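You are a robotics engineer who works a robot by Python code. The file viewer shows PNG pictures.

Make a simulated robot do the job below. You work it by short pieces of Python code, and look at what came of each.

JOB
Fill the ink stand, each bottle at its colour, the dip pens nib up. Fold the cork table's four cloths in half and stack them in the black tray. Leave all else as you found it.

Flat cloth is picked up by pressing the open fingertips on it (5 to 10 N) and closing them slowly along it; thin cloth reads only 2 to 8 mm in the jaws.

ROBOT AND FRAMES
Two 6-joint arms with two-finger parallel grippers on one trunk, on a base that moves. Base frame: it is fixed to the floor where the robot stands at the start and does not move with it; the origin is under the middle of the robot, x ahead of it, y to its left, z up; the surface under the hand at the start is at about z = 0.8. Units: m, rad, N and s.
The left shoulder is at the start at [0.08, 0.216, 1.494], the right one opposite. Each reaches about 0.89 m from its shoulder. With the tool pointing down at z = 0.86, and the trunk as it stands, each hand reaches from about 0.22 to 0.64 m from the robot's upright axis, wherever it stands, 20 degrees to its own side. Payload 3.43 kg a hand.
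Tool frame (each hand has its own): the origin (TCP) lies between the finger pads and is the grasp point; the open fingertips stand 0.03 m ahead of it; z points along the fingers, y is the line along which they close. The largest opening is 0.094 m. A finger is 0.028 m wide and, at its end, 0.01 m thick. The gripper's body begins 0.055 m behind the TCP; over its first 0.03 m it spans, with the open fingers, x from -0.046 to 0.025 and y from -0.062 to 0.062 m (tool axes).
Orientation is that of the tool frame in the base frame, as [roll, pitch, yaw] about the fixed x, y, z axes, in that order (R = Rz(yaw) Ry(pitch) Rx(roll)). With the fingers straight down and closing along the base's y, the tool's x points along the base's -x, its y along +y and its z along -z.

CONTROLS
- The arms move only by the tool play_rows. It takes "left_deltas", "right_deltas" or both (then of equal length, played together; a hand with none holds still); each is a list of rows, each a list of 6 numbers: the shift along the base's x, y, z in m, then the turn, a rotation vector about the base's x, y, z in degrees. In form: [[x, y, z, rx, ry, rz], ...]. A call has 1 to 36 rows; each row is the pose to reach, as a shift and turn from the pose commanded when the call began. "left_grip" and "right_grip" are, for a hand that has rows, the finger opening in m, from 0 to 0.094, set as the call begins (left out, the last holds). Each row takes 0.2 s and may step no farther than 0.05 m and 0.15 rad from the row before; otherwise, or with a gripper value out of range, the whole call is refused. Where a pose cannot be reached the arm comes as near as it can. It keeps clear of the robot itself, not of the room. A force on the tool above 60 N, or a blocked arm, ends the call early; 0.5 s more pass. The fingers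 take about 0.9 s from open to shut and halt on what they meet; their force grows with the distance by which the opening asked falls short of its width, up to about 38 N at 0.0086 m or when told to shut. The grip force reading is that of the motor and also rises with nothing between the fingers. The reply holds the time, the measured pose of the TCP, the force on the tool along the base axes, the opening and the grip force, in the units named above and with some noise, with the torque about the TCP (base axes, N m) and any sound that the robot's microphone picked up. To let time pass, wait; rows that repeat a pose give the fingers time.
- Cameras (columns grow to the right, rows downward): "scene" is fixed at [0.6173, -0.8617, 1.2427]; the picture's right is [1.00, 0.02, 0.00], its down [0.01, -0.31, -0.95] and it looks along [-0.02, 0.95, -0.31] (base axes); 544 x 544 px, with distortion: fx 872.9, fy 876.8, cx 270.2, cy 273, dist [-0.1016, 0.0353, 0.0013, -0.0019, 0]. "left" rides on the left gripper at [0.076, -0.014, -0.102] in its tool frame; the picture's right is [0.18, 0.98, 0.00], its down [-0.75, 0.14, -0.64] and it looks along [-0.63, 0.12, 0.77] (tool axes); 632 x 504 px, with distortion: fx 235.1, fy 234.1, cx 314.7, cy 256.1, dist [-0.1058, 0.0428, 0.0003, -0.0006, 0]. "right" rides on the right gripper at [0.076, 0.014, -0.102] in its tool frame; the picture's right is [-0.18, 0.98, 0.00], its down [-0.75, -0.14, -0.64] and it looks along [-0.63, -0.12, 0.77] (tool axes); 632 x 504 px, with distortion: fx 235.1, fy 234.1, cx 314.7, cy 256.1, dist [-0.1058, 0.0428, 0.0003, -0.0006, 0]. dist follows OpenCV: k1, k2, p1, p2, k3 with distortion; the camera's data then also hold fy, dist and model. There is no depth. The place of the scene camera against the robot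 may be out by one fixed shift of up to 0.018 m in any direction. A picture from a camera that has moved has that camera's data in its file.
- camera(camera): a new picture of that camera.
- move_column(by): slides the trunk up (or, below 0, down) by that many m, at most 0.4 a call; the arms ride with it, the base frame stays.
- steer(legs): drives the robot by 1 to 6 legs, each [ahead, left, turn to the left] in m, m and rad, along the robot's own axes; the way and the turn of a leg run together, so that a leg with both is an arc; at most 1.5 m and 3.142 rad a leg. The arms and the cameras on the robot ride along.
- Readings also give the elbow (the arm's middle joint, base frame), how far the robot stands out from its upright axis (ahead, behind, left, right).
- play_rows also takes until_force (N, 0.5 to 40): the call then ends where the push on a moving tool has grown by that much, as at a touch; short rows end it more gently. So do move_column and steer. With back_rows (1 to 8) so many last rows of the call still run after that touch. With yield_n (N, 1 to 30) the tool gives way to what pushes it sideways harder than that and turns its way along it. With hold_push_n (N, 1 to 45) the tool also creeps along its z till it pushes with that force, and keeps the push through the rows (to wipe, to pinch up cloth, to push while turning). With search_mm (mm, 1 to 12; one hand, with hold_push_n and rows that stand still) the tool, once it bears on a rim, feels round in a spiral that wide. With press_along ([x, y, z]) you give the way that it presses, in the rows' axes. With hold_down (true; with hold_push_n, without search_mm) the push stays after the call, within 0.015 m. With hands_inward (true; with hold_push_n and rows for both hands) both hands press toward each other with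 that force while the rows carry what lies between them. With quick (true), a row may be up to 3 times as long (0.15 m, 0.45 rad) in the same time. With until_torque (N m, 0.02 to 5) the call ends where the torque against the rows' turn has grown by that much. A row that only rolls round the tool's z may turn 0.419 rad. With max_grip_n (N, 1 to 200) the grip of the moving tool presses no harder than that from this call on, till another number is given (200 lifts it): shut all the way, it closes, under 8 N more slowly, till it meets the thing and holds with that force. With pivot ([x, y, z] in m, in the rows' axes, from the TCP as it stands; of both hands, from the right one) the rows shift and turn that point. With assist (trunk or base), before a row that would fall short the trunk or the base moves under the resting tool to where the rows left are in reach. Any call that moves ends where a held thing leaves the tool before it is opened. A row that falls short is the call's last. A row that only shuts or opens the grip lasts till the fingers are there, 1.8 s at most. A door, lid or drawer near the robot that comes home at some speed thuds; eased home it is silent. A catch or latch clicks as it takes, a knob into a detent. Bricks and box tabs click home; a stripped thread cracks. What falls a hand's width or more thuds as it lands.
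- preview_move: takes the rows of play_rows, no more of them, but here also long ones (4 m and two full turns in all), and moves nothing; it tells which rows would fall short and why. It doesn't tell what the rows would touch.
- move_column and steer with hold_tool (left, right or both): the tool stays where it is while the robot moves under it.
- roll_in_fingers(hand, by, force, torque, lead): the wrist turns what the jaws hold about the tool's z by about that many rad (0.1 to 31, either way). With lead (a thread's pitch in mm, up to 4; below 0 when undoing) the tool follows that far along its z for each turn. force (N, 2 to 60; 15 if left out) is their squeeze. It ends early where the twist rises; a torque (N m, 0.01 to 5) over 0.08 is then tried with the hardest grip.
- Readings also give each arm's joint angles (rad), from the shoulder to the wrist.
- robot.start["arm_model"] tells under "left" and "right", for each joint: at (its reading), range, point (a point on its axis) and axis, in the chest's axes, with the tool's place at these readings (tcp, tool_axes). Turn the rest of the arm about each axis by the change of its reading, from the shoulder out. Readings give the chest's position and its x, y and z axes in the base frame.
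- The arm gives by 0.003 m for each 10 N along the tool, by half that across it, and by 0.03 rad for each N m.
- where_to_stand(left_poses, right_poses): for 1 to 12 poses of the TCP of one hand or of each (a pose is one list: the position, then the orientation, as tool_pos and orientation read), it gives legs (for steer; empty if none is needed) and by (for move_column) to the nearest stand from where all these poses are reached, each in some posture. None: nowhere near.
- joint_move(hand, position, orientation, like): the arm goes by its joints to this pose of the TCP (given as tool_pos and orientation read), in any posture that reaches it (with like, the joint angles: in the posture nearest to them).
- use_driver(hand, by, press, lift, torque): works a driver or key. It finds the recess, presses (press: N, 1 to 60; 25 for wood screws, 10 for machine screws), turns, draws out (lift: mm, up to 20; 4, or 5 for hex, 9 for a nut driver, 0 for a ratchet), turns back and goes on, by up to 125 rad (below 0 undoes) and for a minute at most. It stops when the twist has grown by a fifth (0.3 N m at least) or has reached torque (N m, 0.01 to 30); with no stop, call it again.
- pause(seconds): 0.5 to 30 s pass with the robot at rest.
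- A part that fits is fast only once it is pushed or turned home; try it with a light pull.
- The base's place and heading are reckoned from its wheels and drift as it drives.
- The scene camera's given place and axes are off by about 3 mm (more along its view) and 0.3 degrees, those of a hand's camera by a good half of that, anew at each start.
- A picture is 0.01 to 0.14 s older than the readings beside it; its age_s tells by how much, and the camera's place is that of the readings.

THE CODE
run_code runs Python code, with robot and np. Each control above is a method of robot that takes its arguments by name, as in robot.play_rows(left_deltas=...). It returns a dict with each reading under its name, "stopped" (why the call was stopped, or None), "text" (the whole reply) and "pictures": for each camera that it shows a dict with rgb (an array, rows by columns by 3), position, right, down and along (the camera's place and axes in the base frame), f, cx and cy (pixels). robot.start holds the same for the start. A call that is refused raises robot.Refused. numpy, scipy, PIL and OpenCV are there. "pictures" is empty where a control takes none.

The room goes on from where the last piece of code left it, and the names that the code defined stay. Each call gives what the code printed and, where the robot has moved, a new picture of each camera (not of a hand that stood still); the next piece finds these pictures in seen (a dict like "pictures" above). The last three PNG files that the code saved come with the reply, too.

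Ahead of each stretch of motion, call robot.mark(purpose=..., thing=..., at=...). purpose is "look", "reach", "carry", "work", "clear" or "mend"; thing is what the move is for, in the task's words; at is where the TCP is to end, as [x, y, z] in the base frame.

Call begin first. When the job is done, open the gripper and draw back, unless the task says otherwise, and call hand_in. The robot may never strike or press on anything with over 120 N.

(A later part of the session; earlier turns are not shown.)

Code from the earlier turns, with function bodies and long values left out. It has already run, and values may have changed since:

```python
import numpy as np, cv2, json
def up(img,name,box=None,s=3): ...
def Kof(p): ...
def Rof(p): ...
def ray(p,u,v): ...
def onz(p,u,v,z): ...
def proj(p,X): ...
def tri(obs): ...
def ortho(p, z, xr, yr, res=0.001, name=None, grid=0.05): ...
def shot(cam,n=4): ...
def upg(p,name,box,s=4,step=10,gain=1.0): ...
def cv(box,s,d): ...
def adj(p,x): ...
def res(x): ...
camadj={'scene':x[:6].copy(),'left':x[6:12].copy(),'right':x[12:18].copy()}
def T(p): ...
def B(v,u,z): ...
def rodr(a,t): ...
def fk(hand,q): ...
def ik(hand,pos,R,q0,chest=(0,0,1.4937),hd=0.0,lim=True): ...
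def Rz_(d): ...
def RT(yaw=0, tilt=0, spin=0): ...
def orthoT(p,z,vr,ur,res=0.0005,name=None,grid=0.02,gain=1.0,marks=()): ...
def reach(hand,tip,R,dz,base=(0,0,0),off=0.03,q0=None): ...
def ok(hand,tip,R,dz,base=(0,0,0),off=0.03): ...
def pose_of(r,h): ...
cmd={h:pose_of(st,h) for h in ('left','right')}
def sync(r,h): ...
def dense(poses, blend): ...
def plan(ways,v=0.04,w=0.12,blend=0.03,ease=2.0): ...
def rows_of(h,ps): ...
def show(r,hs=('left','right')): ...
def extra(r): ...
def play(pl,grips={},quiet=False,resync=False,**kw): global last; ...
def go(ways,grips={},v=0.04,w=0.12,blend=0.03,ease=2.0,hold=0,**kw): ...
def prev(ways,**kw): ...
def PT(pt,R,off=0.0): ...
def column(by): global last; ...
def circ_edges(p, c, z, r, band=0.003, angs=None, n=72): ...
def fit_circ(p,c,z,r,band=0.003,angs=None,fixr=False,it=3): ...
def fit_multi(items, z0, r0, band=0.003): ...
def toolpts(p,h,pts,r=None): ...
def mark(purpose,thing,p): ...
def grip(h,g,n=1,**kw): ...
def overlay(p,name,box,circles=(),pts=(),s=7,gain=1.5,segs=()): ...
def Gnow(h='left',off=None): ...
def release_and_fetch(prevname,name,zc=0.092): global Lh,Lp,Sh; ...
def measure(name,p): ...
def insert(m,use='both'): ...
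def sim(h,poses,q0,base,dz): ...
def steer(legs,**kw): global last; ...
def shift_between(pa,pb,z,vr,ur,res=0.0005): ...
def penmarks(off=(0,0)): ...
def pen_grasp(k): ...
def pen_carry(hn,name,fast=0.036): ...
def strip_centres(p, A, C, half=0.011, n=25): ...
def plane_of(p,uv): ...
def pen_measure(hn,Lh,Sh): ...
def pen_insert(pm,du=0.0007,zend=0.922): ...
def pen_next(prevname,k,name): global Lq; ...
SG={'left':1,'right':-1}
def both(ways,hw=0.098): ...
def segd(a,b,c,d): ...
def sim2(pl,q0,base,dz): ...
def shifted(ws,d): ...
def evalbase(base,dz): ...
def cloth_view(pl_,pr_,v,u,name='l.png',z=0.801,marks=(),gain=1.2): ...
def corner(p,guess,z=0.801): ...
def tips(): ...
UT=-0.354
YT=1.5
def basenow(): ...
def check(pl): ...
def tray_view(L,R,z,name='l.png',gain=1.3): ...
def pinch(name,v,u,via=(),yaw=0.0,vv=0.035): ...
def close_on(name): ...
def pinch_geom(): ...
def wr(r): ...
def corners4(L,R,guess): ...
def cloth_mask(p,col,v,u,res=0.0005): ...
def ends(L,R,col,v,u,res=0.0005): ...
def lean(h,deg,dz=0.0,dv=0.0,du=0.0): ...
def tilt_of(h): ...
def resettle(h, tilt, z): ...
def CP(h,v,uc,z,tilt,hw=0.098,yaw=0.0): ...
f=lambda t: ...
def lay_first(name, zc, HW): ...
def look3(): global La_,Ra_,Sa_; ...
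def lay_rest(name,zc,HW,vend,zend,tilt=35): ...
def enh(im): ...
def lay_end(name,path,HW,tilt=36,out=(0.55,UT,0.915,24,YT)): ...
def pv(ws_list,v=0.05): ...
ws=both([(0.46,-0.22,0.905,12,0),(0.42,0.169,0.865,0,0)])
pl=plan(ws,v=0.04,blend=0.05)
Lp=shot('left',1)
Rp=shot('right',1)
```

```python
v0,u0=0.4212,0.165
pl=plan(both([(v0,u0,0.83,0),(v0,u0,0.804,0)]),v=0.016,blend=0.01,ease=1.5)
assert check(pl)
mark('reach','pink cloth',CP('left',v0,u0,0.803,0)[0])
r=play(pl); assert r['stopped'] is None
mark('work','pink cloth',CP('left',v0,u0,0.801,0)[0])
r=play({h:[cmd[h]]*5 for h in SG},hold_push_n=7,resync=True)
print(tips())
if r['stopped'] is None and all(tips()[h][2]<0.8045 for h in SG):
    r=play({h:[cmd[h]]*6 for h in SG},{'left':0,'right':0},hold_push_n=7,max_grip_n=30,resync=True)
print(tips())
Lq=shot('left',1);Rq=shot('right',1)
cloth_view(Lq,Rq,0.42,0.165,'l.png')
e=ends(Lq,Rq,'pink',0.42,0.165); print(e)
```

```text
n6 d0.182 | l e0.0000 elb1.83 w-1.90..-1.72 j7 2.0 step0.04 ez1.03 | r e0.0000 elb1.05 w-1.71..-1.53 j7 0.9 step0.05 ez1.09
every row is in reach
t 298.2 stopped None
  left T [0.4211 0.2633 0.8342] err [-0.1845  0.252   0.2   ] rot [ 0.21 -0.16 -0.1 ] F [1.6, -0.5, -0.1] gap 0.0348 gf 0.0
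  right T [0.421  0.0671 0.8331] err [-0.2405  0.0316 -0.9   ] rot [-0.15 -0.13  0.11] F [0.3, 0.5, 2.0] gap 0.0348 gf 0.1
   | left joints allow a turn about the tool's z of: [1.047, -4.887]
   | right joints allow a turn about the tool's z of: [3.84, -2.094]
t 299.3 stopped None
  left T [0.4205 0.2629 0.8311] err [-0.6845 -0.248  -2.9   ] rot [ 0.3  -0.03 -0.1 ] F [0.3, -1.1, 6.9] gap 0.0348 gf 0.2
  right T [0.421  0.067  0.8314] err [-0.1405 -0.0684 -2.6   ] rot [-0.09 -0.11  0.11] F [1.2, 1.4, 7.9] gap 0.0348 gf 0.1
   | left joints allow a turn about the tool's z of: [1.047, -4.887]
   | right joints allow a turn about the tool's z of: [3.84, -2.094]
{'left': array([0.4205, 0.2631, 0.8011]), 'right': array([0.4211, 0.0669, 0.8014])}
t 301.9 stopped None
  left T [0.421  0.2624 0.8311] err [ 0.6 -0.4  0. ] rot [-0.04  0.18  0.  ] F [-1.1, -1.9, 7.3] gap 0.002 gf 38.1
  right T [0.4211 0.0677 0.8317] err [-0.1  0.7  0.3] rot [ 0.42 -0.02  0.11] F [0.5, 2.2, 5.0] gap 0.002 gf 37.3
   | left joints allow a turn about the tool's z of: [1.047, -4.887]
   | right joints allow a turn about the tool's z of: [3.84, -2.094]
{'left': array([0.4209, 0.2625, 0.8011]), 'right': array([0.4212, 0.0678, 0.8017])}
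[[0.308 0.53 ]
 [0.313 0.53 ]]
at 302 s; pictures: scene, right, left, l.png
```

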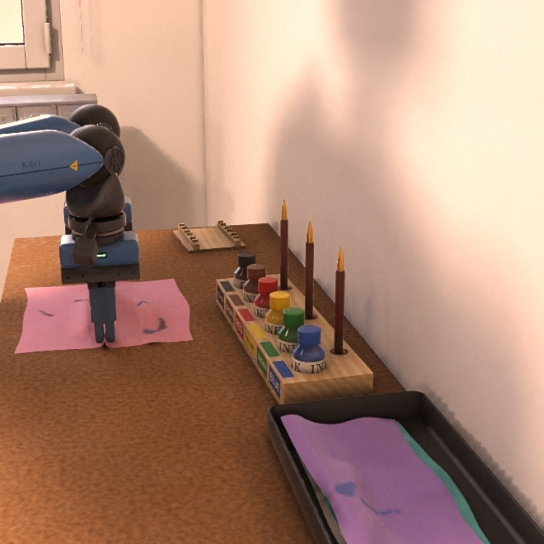

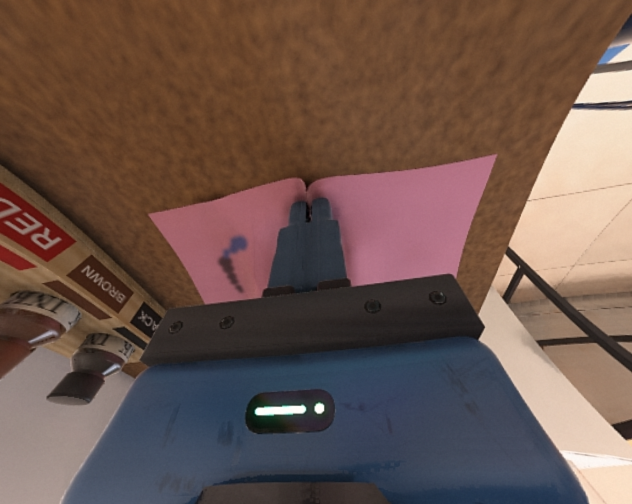

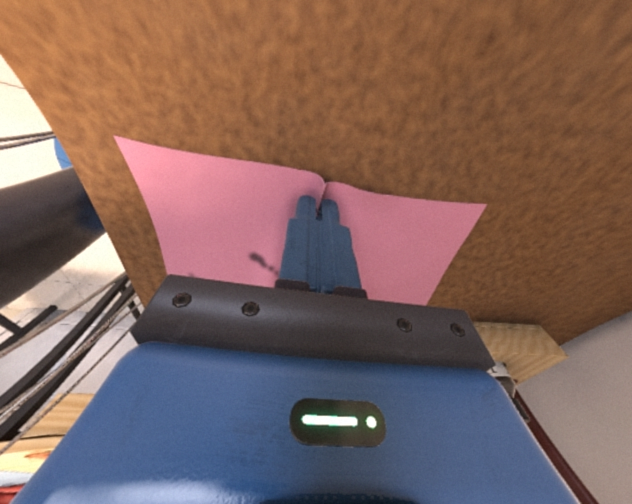

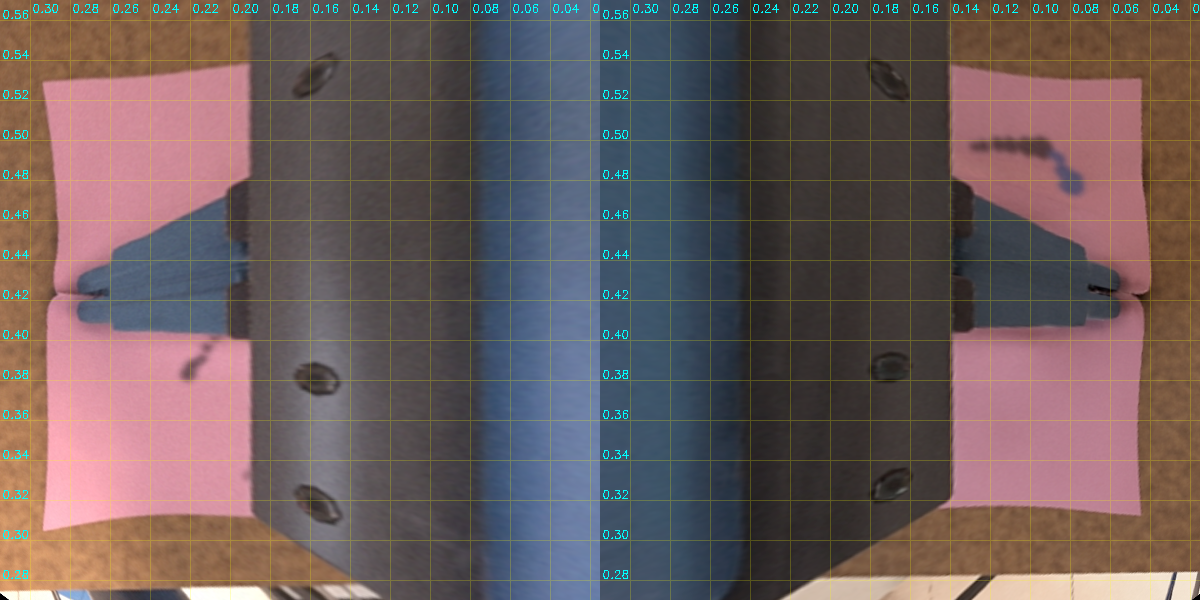

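```python
vg,ug,HW,yg=pinch_geom(); print(vg,ug,HW,yg)
ws=both([(vg,ug,0.868,2,yg),(0.45,0.15,0.958,17,0),(0.475,-0.25,0.972,28,0.5),(0.56,UT,0.975,34,YT)],hw=HW)
pl=plan(ws,v=0.03,blend=[0.02,0.035,0.05],ease=3)
print(len(pl['left']))
ok=check(pl)
```

```text
0.4210694560483138 0.16517769616690903 0.09735847750016138 0.08284874554294984
26
n26 d0.178 | l e0.0000 elb1.47 w-1.90..-1.58 j7 1.9 step0.12 ez1.03 | r e0.0000 elb1.06 w-1.82..-1.50 j7 2.0 step0.12 ez1.03
every row is in reach
at 302 s; pictures: scene
```

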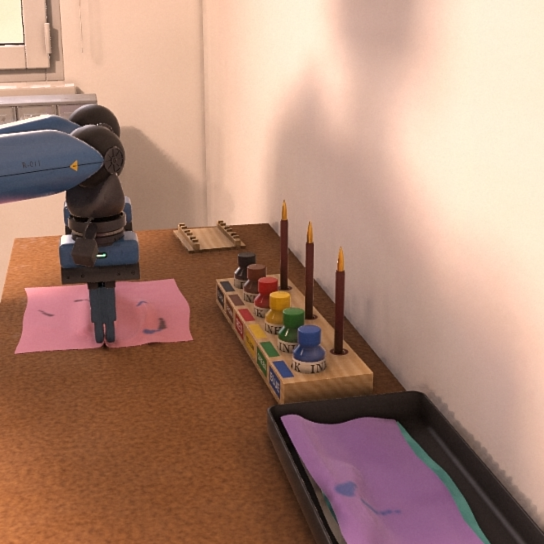

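```python
mark('carry','pink cloth',CP('left',0.56,UT,0.975,34,HW,YT)[0])
r=play(pl,resync=True)
La_=shot('left',1);Ra_=shot('right',1);Sa_=shot('scene',1); print(tips())
upg(Sa_,'s.png',(200,270,544,544),3,gain=1.4)
upg(La_,'l.png',(200,60,440,300),4,gain=1.4);upg(Ra_,'r.png',(200,60,440,300),4,gain=1.4)
```

```text
t 307.6 stopped None
  left T [ 0.5408 -0.2571  0.9973] err [ 0.1523  0.0759 -2.5711] rot [-0.39 -0.11 -0.11] F [0.3, -2.6, -0.7] gap 0.002 gf 38.1
  right T [ 0.5456 -0.4525  0.9972] err [ 0.0163 -0.7736 -2.6711] rot [ 0.04  0.3  -0.42] F [-1.7, 1.8, -1.0] gap 0.0018 gf 37.8
   | left joints allow a turn about the tool's z of: [2.269, -3.665]
   | right joints allow a turn about the tool's z of: [4.887, -1.047]
{'left': array([ 0.5576, -0.2568,  0.9724]), 'right': array([ 0.5623, -0.4522,  0.9722])}
at 308 s; pictures: scene, right, left, s.png, l.png, r.png
```

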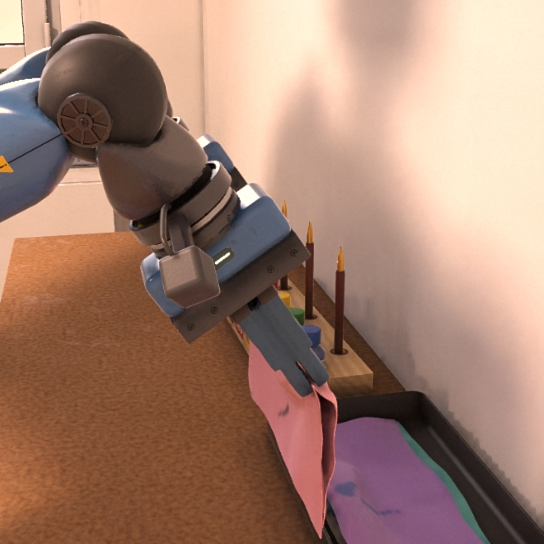

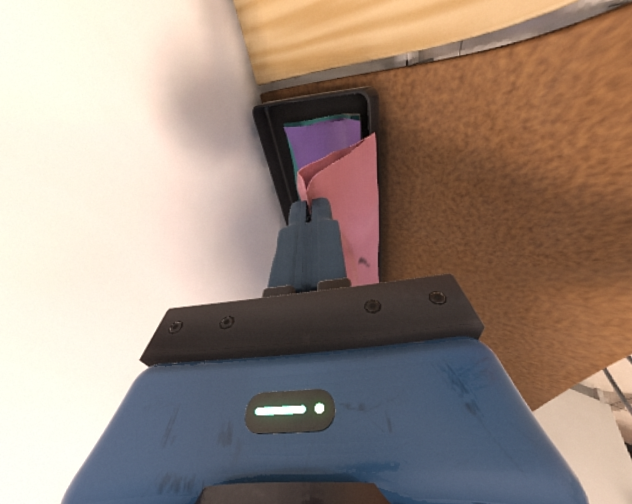

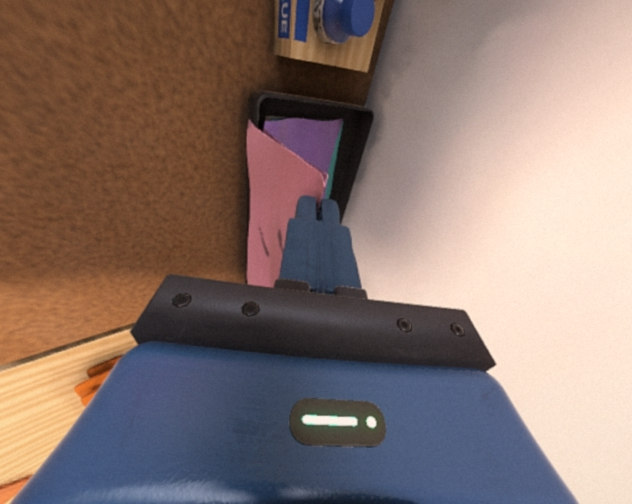

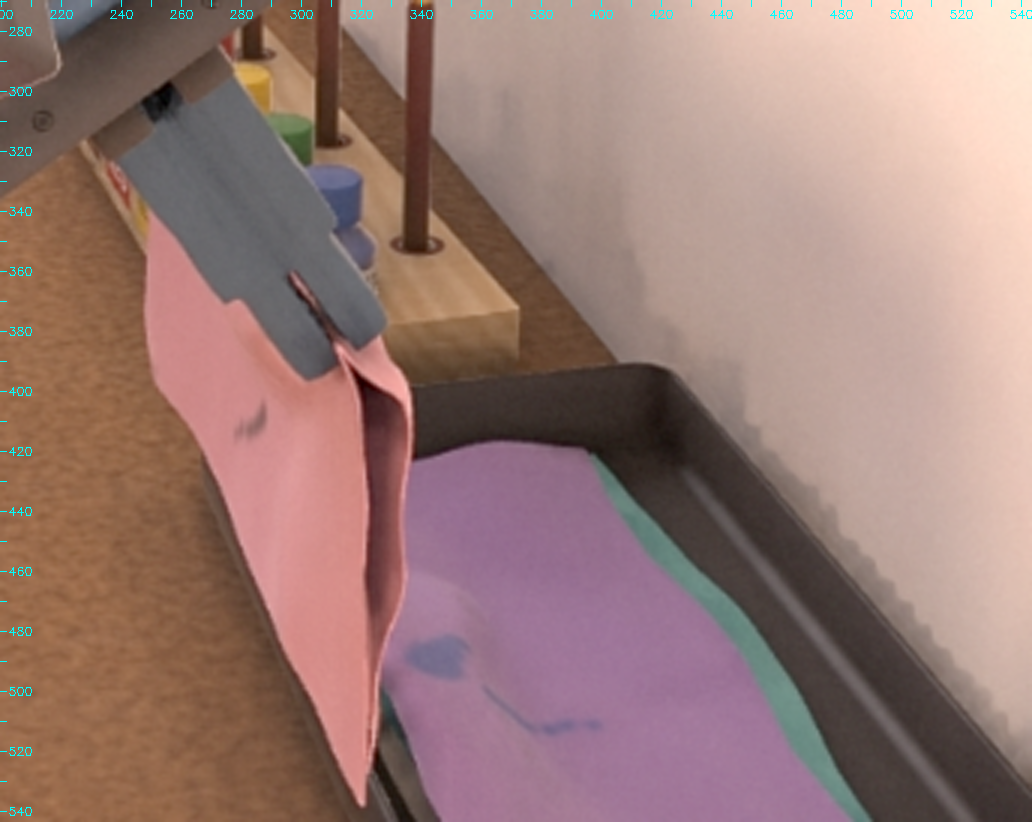

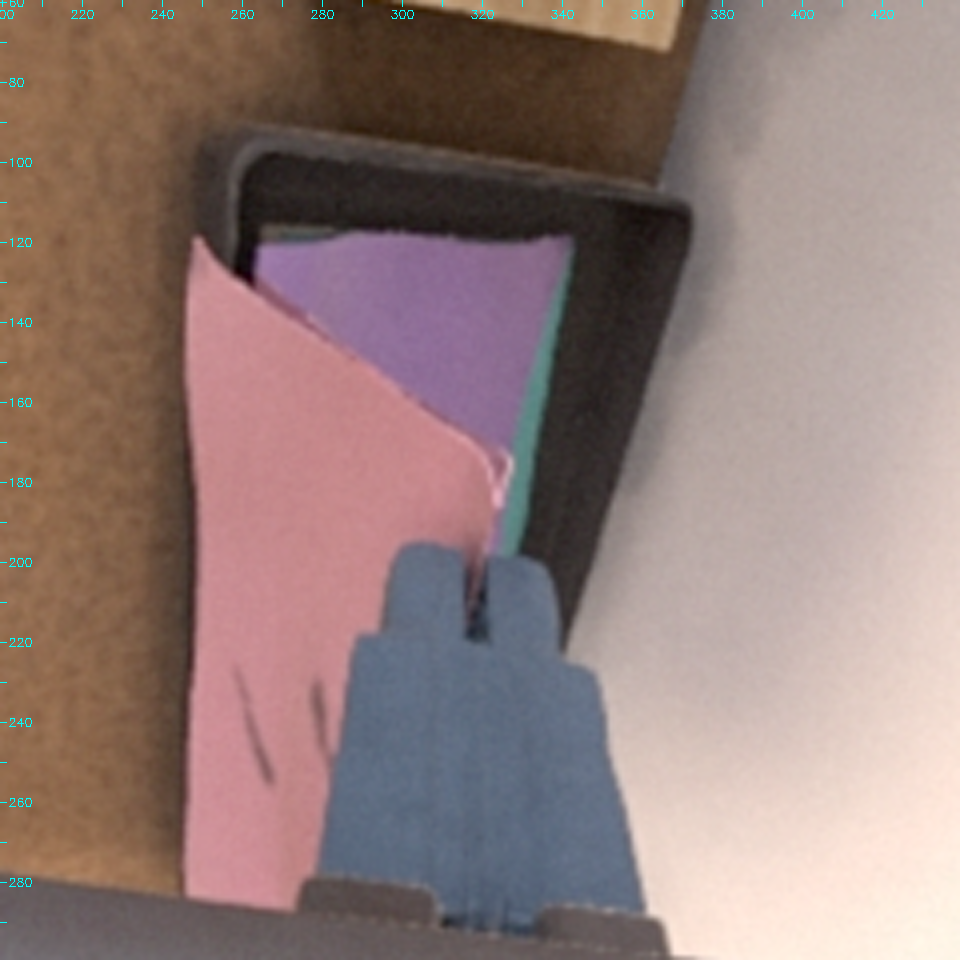

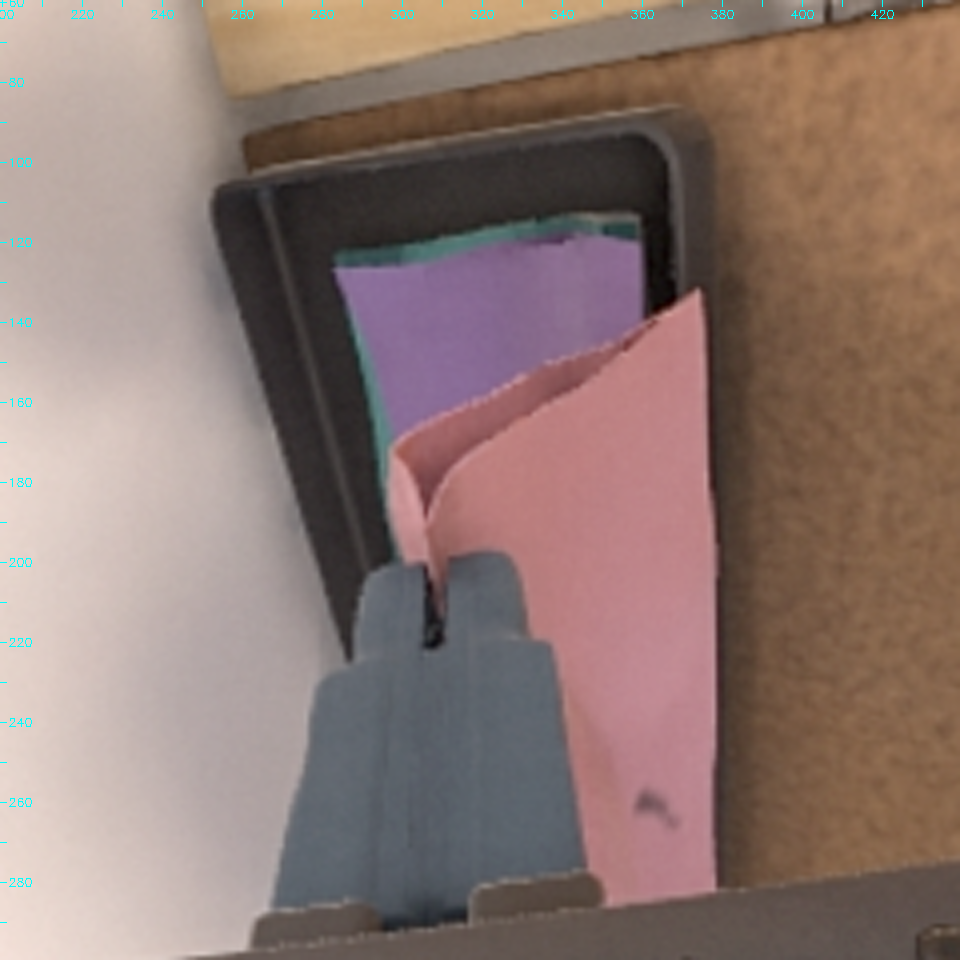

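```python
Sc=adj(Sa_,camadj['scene'])
try:
    print(tri([(Sc,(320,538.5)),(Ra_,(374,131.5))]))
except Exception as e: print('e',e)
```

```text
e not enough values to unpack (expected 3, got 2)
at 308 s; pictures: none, as the robot has not moved
```

```python
X,e=tri([(Sc,320,538.5),(Ra_,374,131.5)]); print(T(X),e)
X,e=tri([(Sc,251,398),(La_,248.5,119)]); print(T(X),e)
# purple far right corner & far-left corner
X,e=tri([(Sc,397,419.5),(La_,341.5,118.5)]); print('purple far-left',T(X),e)
```

```text
[ 0.5662 -0.4734  0.8536] [0.003471632716957842, 0.0034716327169576396]
[ 0.5591 -0.2279  0.8457] [0.0023170845473636475, 0.002317084547363636]
purple far-left [ 0.7097 -0.2245  0.8028] [0.00015338487643932092, 0.00015338487643940554]
at 308 s; pictures: none, as the robot has not moved
```

```python
lay_first('pink cloth',0.926,HW)
look3()
```

```text
n11 d0.179 | l e0.0000 elb0.65 w-1.56..-0.95 j7 0.7 step0.15 ez1.09 | r e0.0000 elb0.94 w-1.49..-0.86 j7 2.1 step0.14 ez1.06
every row is in reach
t 312.8 stopped None
  left T [ 0.6445 -0.2567  0.9049] err [ 0.0211  0.4824 -1.0591] rot [0.22 0.07 0.01] F [1.2, -2.1, 1.2] gap 0.002 gf 38.3
  right T [ 0.6495 -0.4513  0.9056] err [-0.1148  0.5329 -0.3591] rot [-0.14 -0.14  0.21] F [-1.2, 3.1, 0.9] gap 0.0018 gf 37.9
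   | left joints allow a turn about the tool's z of: [2.443, -3.491]
   | right joints allow a turn about the tool's z of: [4.887, -0.873]
{'left': array([ 0.6626, -0.2561,  0.8809]), 'right': array([ 0.6676, -0.4508,  0.8817])}
at 313 s; pictures: scene, right, left, s.png, l.png, r.png
```

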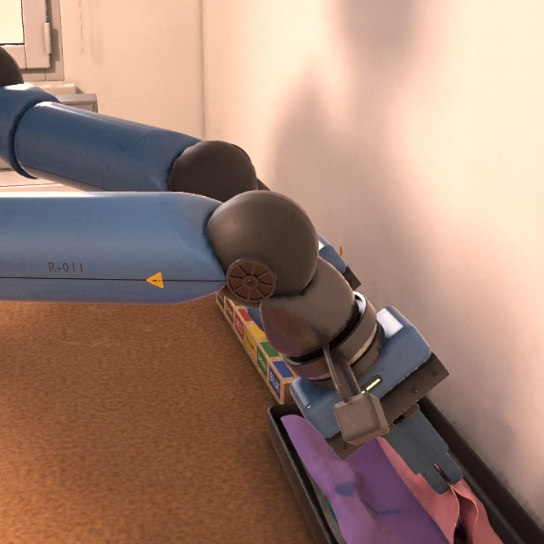

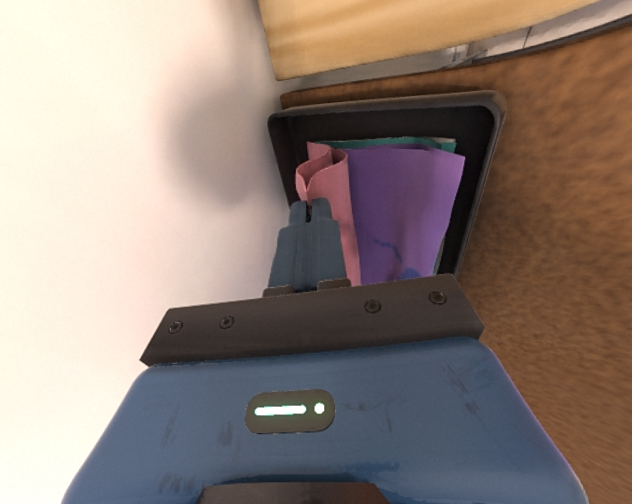

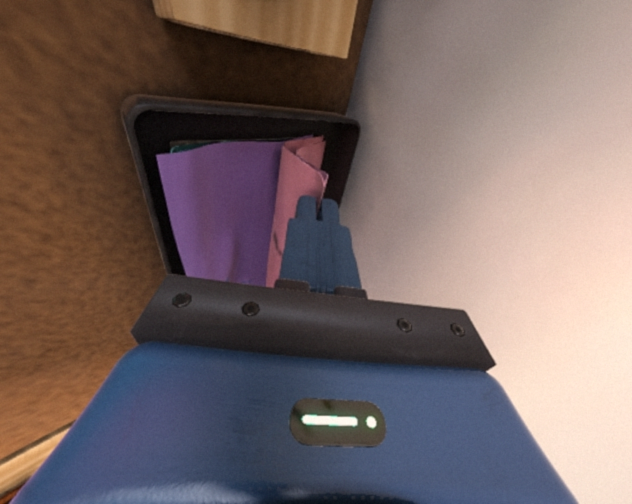

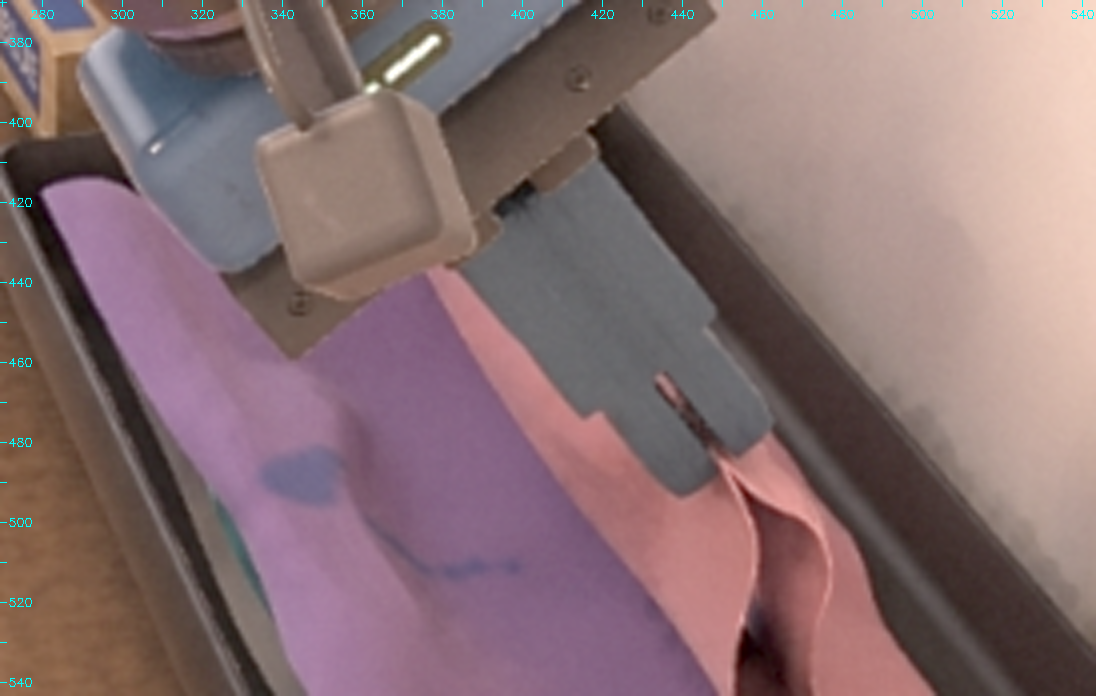

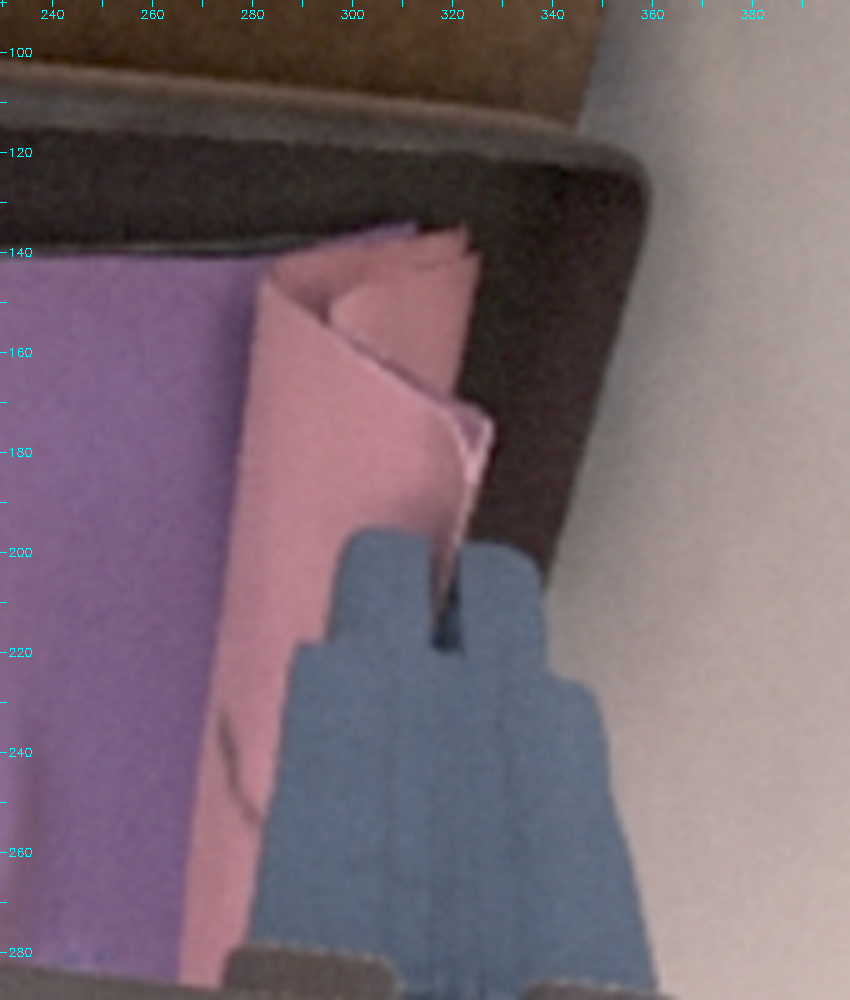

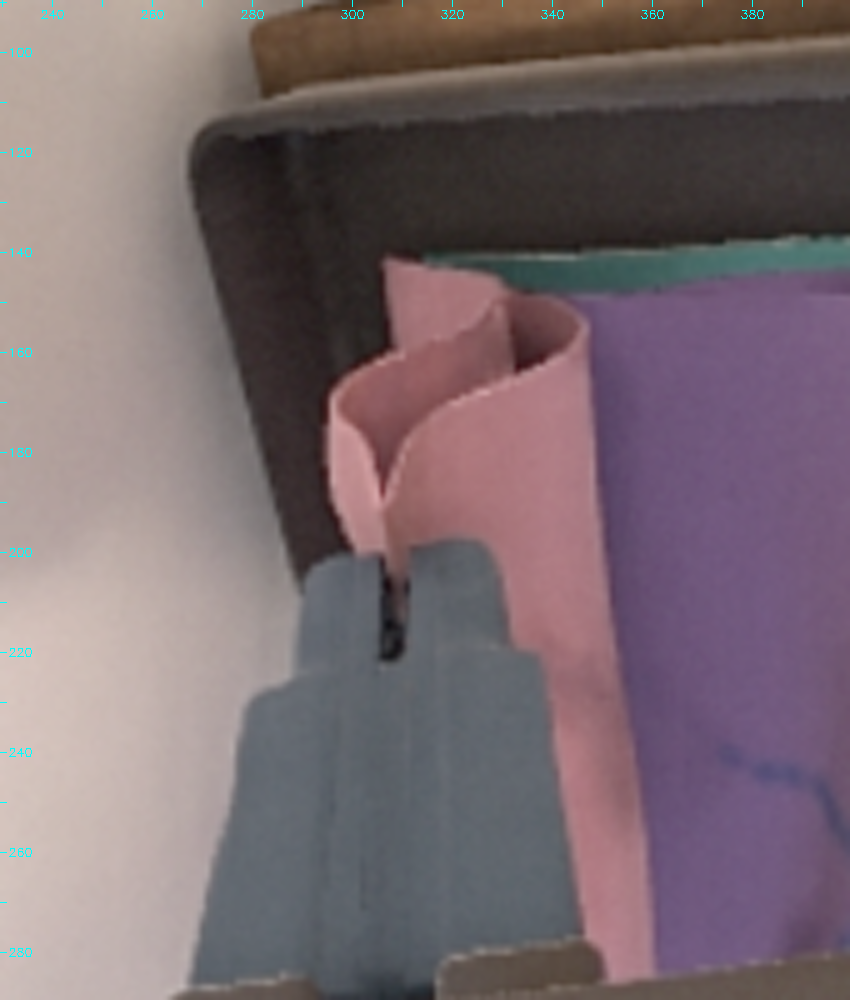

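```python
def onz(p,u,v,z):
    o,d=ray(p,u,v); return T(o+d*(z-o[2])/d[2])
for z in (0.805,0.812):
    print(z,'pink L',onz(La_,322.5,135,z),onz(La_,325.5,141,z),'pink R',onz(Ra_,306.5,141,z),'purple L',onz(La_,312.5,134,z))
print('purple near L',onz(La_,158,155,0.828),'purple near R',onz(Ra_,465,157,0.828))
```

```text
0.805 pink L [ 0.7217 -0.2242  0.805 ] [ 0.7269 -0.2293  0.805 ] pink R [ 0.7304 -0.4736  0.805 ] purple L [ 0.7101 -0.2239  0.805 ]
0.812 pink L [ 0.7156 -0.2225  0.812 ] [ 0.7206 -0.2274  0.812 ] pink R [ 0.7243 -0.4759  0.812 ] purple L [ 0.7045 -0.2222  0.812 ]
purple near L [ 0.5871 -0.2326  0.828 ] purple near R [ 0.5961 -0.477   0.828 ]
at 313 s; pictures: none, as the robot has not moved
```

```python
lay_end('pink cloth',[(0.646,0.872),(0.629,0.855),(0.613,0.843)],HW)
look3()
upg(La_,'l.png',(270,100,460,290),5,gain=1.5);upg(Ra_,'r.png',(180,100,370,290),5,gain=1.5)
```

```text
t 314.9 stopped None
  left T [ 0.5927 -0.257   0.8658] err [-0.1394  0.1233 -1.4705] rot [ 0.27 -0.13 -0.11] F [1.4, -1.7, 1.5] gap 0.002 gf 38.1
  right T [ 0.598  -0.4514  0.8669] err [ 0.0246  0.3738 -0.3705] rot [-0.23 -0.25  0.33] F [1.1, 1.2, 0.8] gap 0.0018 gf 37.8
   | left joints allow a turn about the tool's z of: [2.443, -3.491]
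   | right joints allow a turn about the tool's z of: [5.061, -0.873]
t 317.7 stopped None
  left T [ 0.535  -0.2566  0.9415] err [-0.3245  0.3431 -0.9064] rot [ 0.33 -0.14  0.12] F [1.8, -0.3, -1.1] gap 0.0129 gf 0.1
  right T [ 0.5405 -0.4517  0.9422] err [ 0.1396 -0.0064 -0.2064] rot [-0.18  0.03  0.1 ] F [-0.5, -0.2, -0.2] gap 0.0127 gf 0.2
   | left joints allow a turn about the tool's z of: [2.269, -3.665]
   | right joints allow a turn about the tool's z of: [4.887, -0.873]
{'left': array([ 0.5473, -0.2561,  0.9141]), 'right': array([ 0.5526, -0.4514,  0.9148])}
at 318 s; pictures: scene, right, left, s.png, l.png, r.png
```

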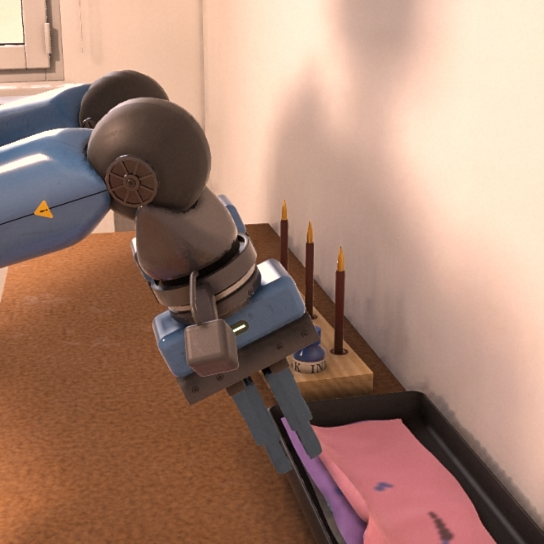

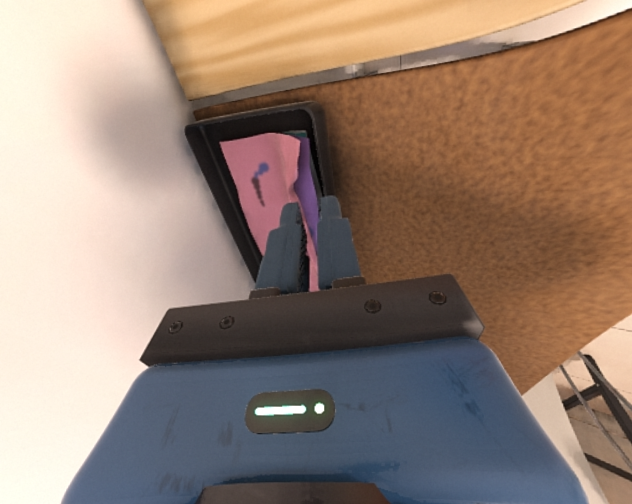

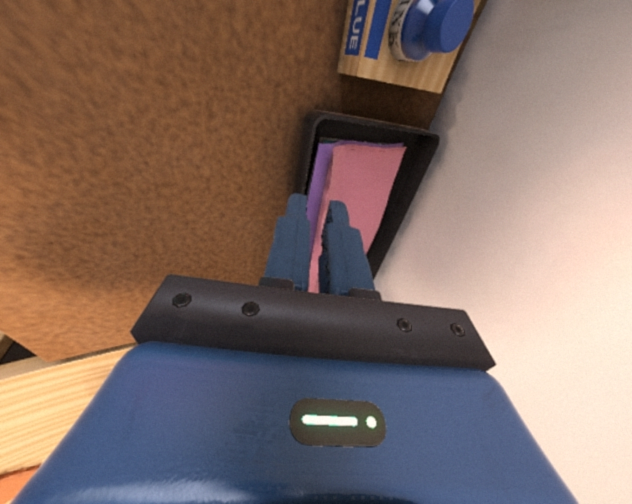

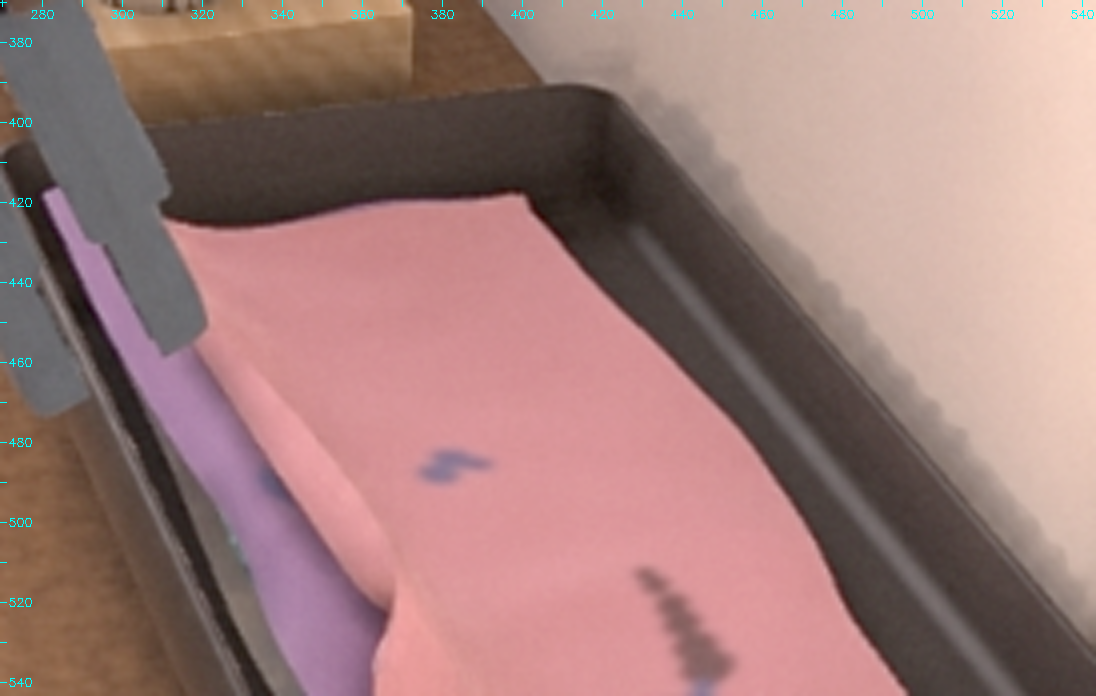

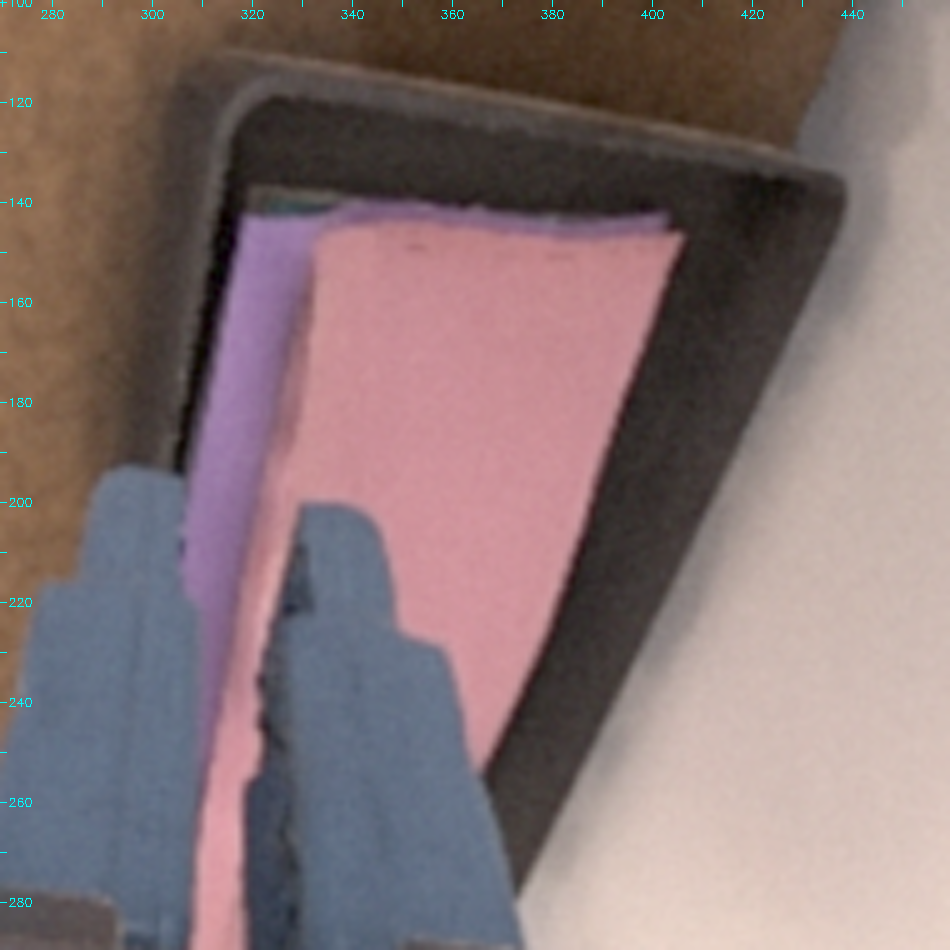

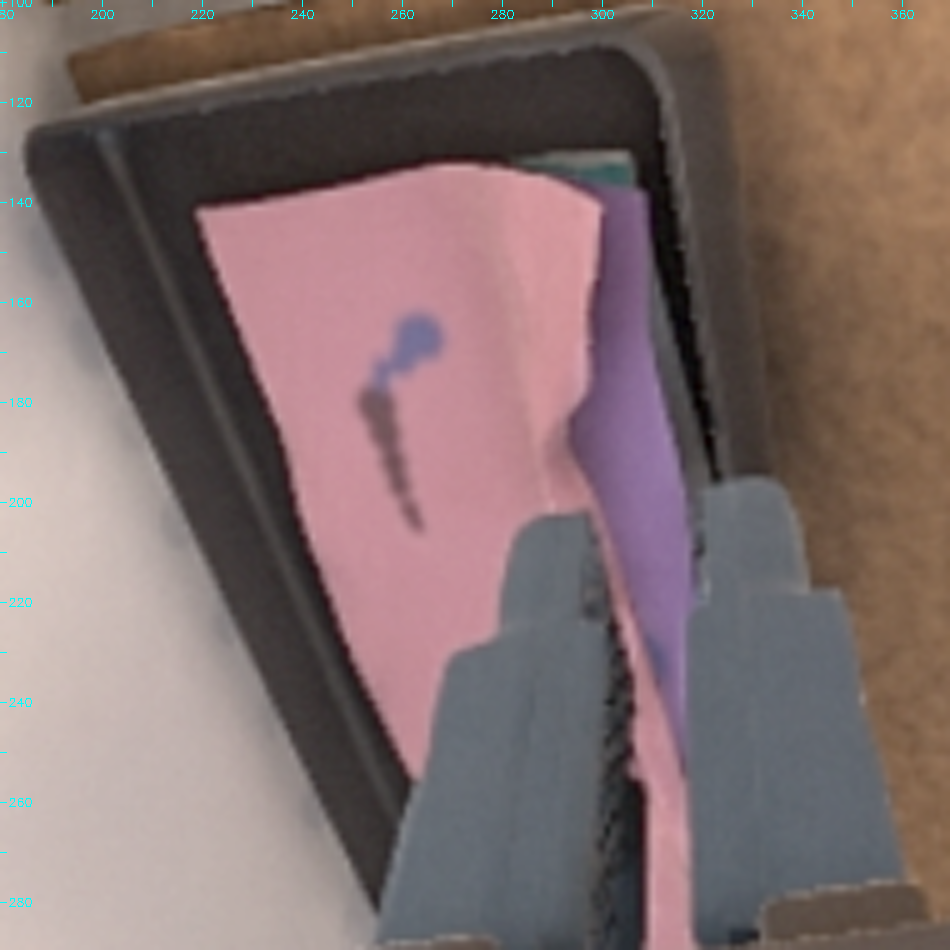

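```python
La_=shot('left',4);Ra_=shot('right',4);Sa_=shot('scene',4)
Sc=adj(Sa_,camadj['scene'])
tray_view(La_,Ra_,0.82,'l.png',gain=1.4)
orthoT(Sc,0.82,(0.55,0.77),(-0.50,-0.19),0.0003,name='s.png',gain=1.4)
upg(Sa_,'r.png',(290,400,430,544),7,gain=1.4)
```

```text
at 318 s; pictures: l.png, s.png, r.png
```

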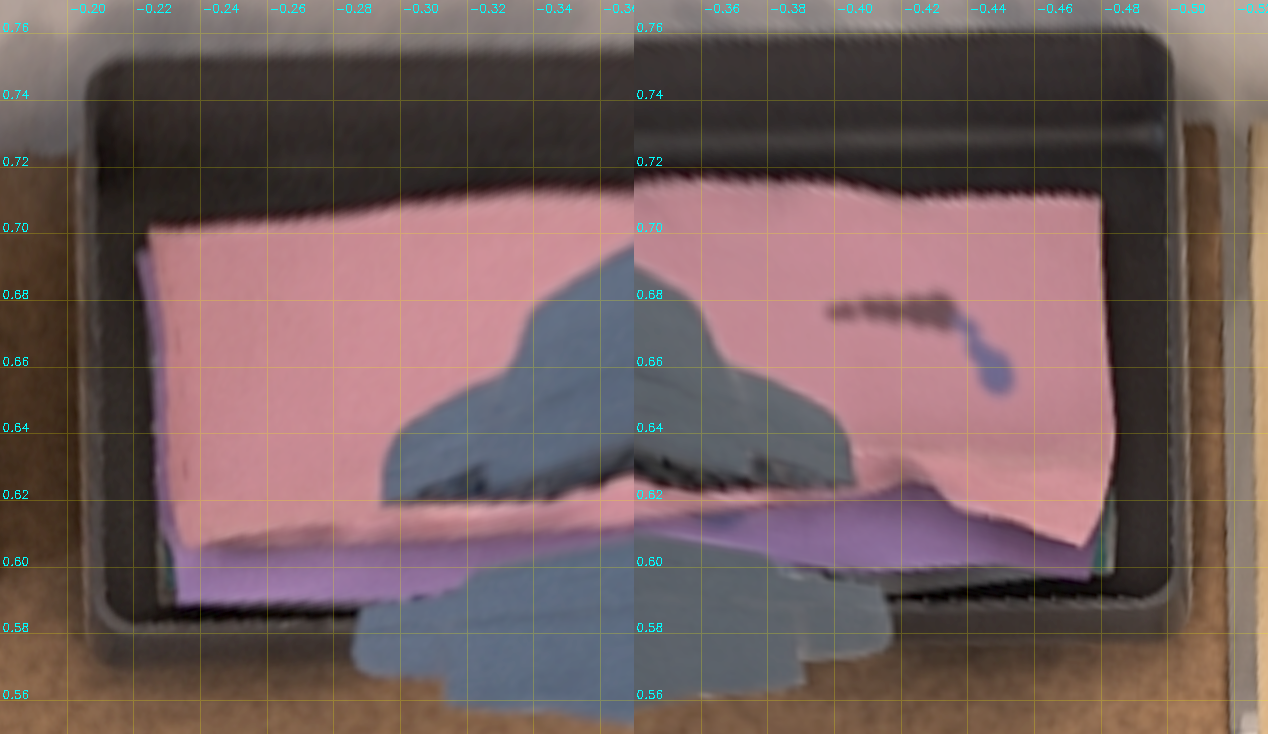

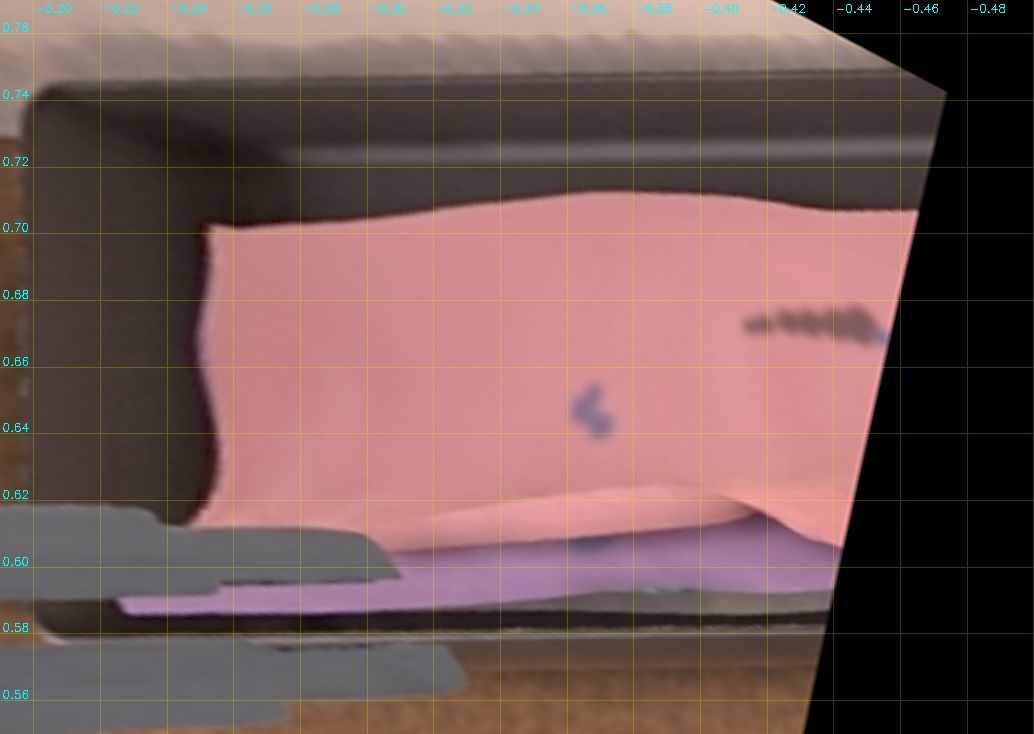

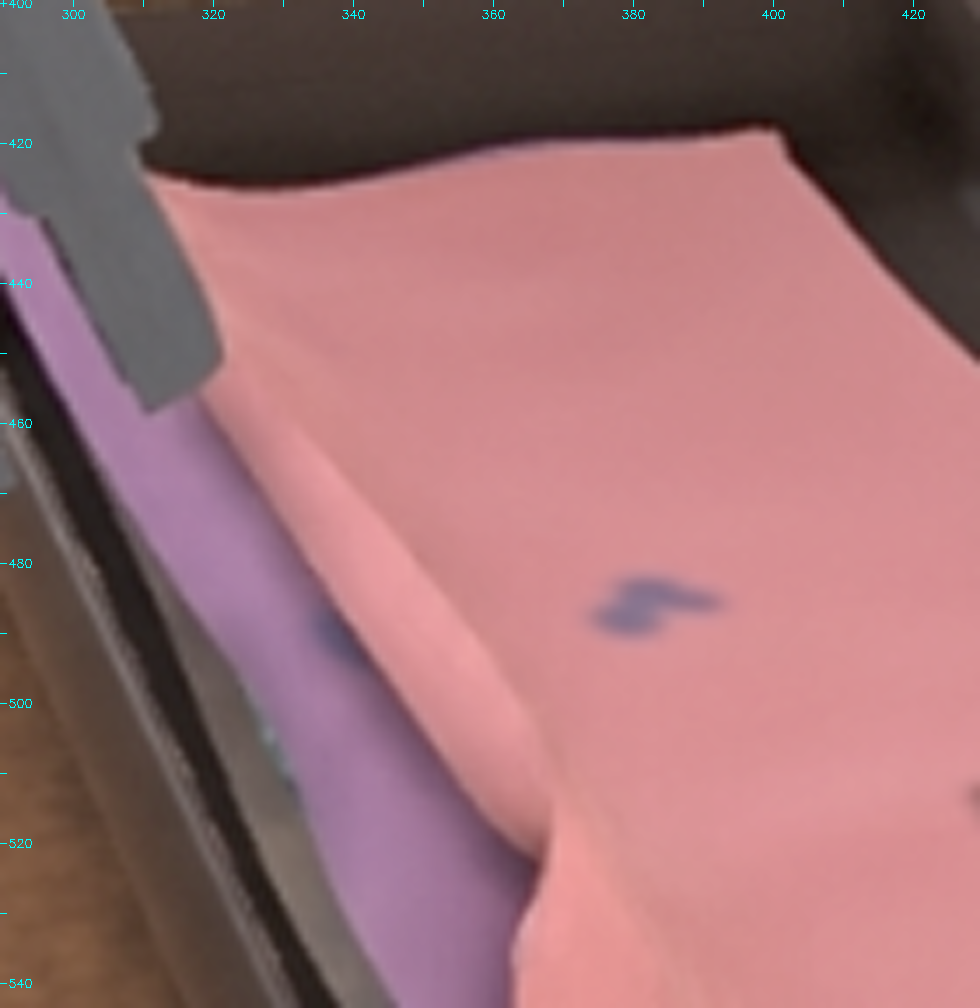

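```python
upg(La_,'l.png',(300,130,370,295),6,gain=1.0);upg(Ra_,'r.png',(260,125,330,295),6,gain=1.0)
for nm,obs in dict(notch=[(Sc,368,517),(Ra_,293.5,184)],farleft=[(Sc,400.5,417.5),(La_,406.5,146)],stainend=[(Sc,429,512),(Ra_,263.5,206)],stain2=[(Sc,449,535),(Ra_,255,180)]).items():
    X,e=tri(obs); print(nm,T(X),np.round(e,4))
print({k:T(np.array(p['position'])) for k,p in dict(L=La_,R=Ra_,S=Sc).items()})
# rays of the scene crest, at several heights
for px in [(322,445),(333,460),(347,478),(360,496),(368,515),(376,527),(388,544),(319,457),(340,490),(366,522),(363,535)]:
    print(px,[onz(Sc,*px,z)[:2].round(3).tolist() for z in (0.82,0.83,0.84,0.85)])
```

```text
notch [ 0.6104 -0.4386  0.8408] [0.0002 0.0002]
farleft [ 0.7135 -0.2266  0.807 ] [0.0013 0.0013]
stainend [ 0.6821 -0.3924  0.8082] [0.0034 0.0034]
stain2 [ 0.6848 -0.428   0.8074] [0.0018 0.0018]
{'L': array([ 0.4785, -0.182 ,  1.0296]), 'R': array([ 0.4883, -0.5289,  1.0305]), 'S': array([ 0.4246, -0.9853,  1.2265])}
(322, 445) [[0.613, -0.288], [0.608, -0.305], [0.604, -0.323], [0.599, -0.34]]
(333, 460) [[0.616, -0.317], [0.611, -0.333], [0.607, -0.35], [0.602, -0.366]]
(347, 478) [[0.62, -0.349], [0.615, -0.364], [0.61, -0.38], [0.606, -0.396]]
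(360, 496) [[0.623, -0.378], [0.618, -0.393], [0.613, -0.408], [0.608, -0.423]]
(368, 515) [[0.621, -0.407], [0.616, -0.421], [0.611, -0.435], [0.607, -0.449]]
(376, 527) [[0.622, -0.424], [0.617, -0.438], [0.613, -0.452], [0.608, -0.465]]
(388, 544) [[0.625, -0.447], [0.62, -0.461], [0.615, -0.474], [0.61, -0.487]]
(319, 457) [[0.605, -0.309], [0.601, -0.326], [0.596, -0.342], [0.592, -0.359]]
(340, 490) [[0.609, -0.366], [0.604, -0.381], [0.6, -0.396], [0.595, -0.412]]
(366, 522) [[0.617, -0.416], [0.612, -0.43], [0.607, -0.444], [0.602, -0.458]]
(363, 535) [[0.609, -0.432], [0.605, -0.446], [0.6, -0.459], [0.595, -0.473]]
at 318 s; pictures: l.png, r.png
```

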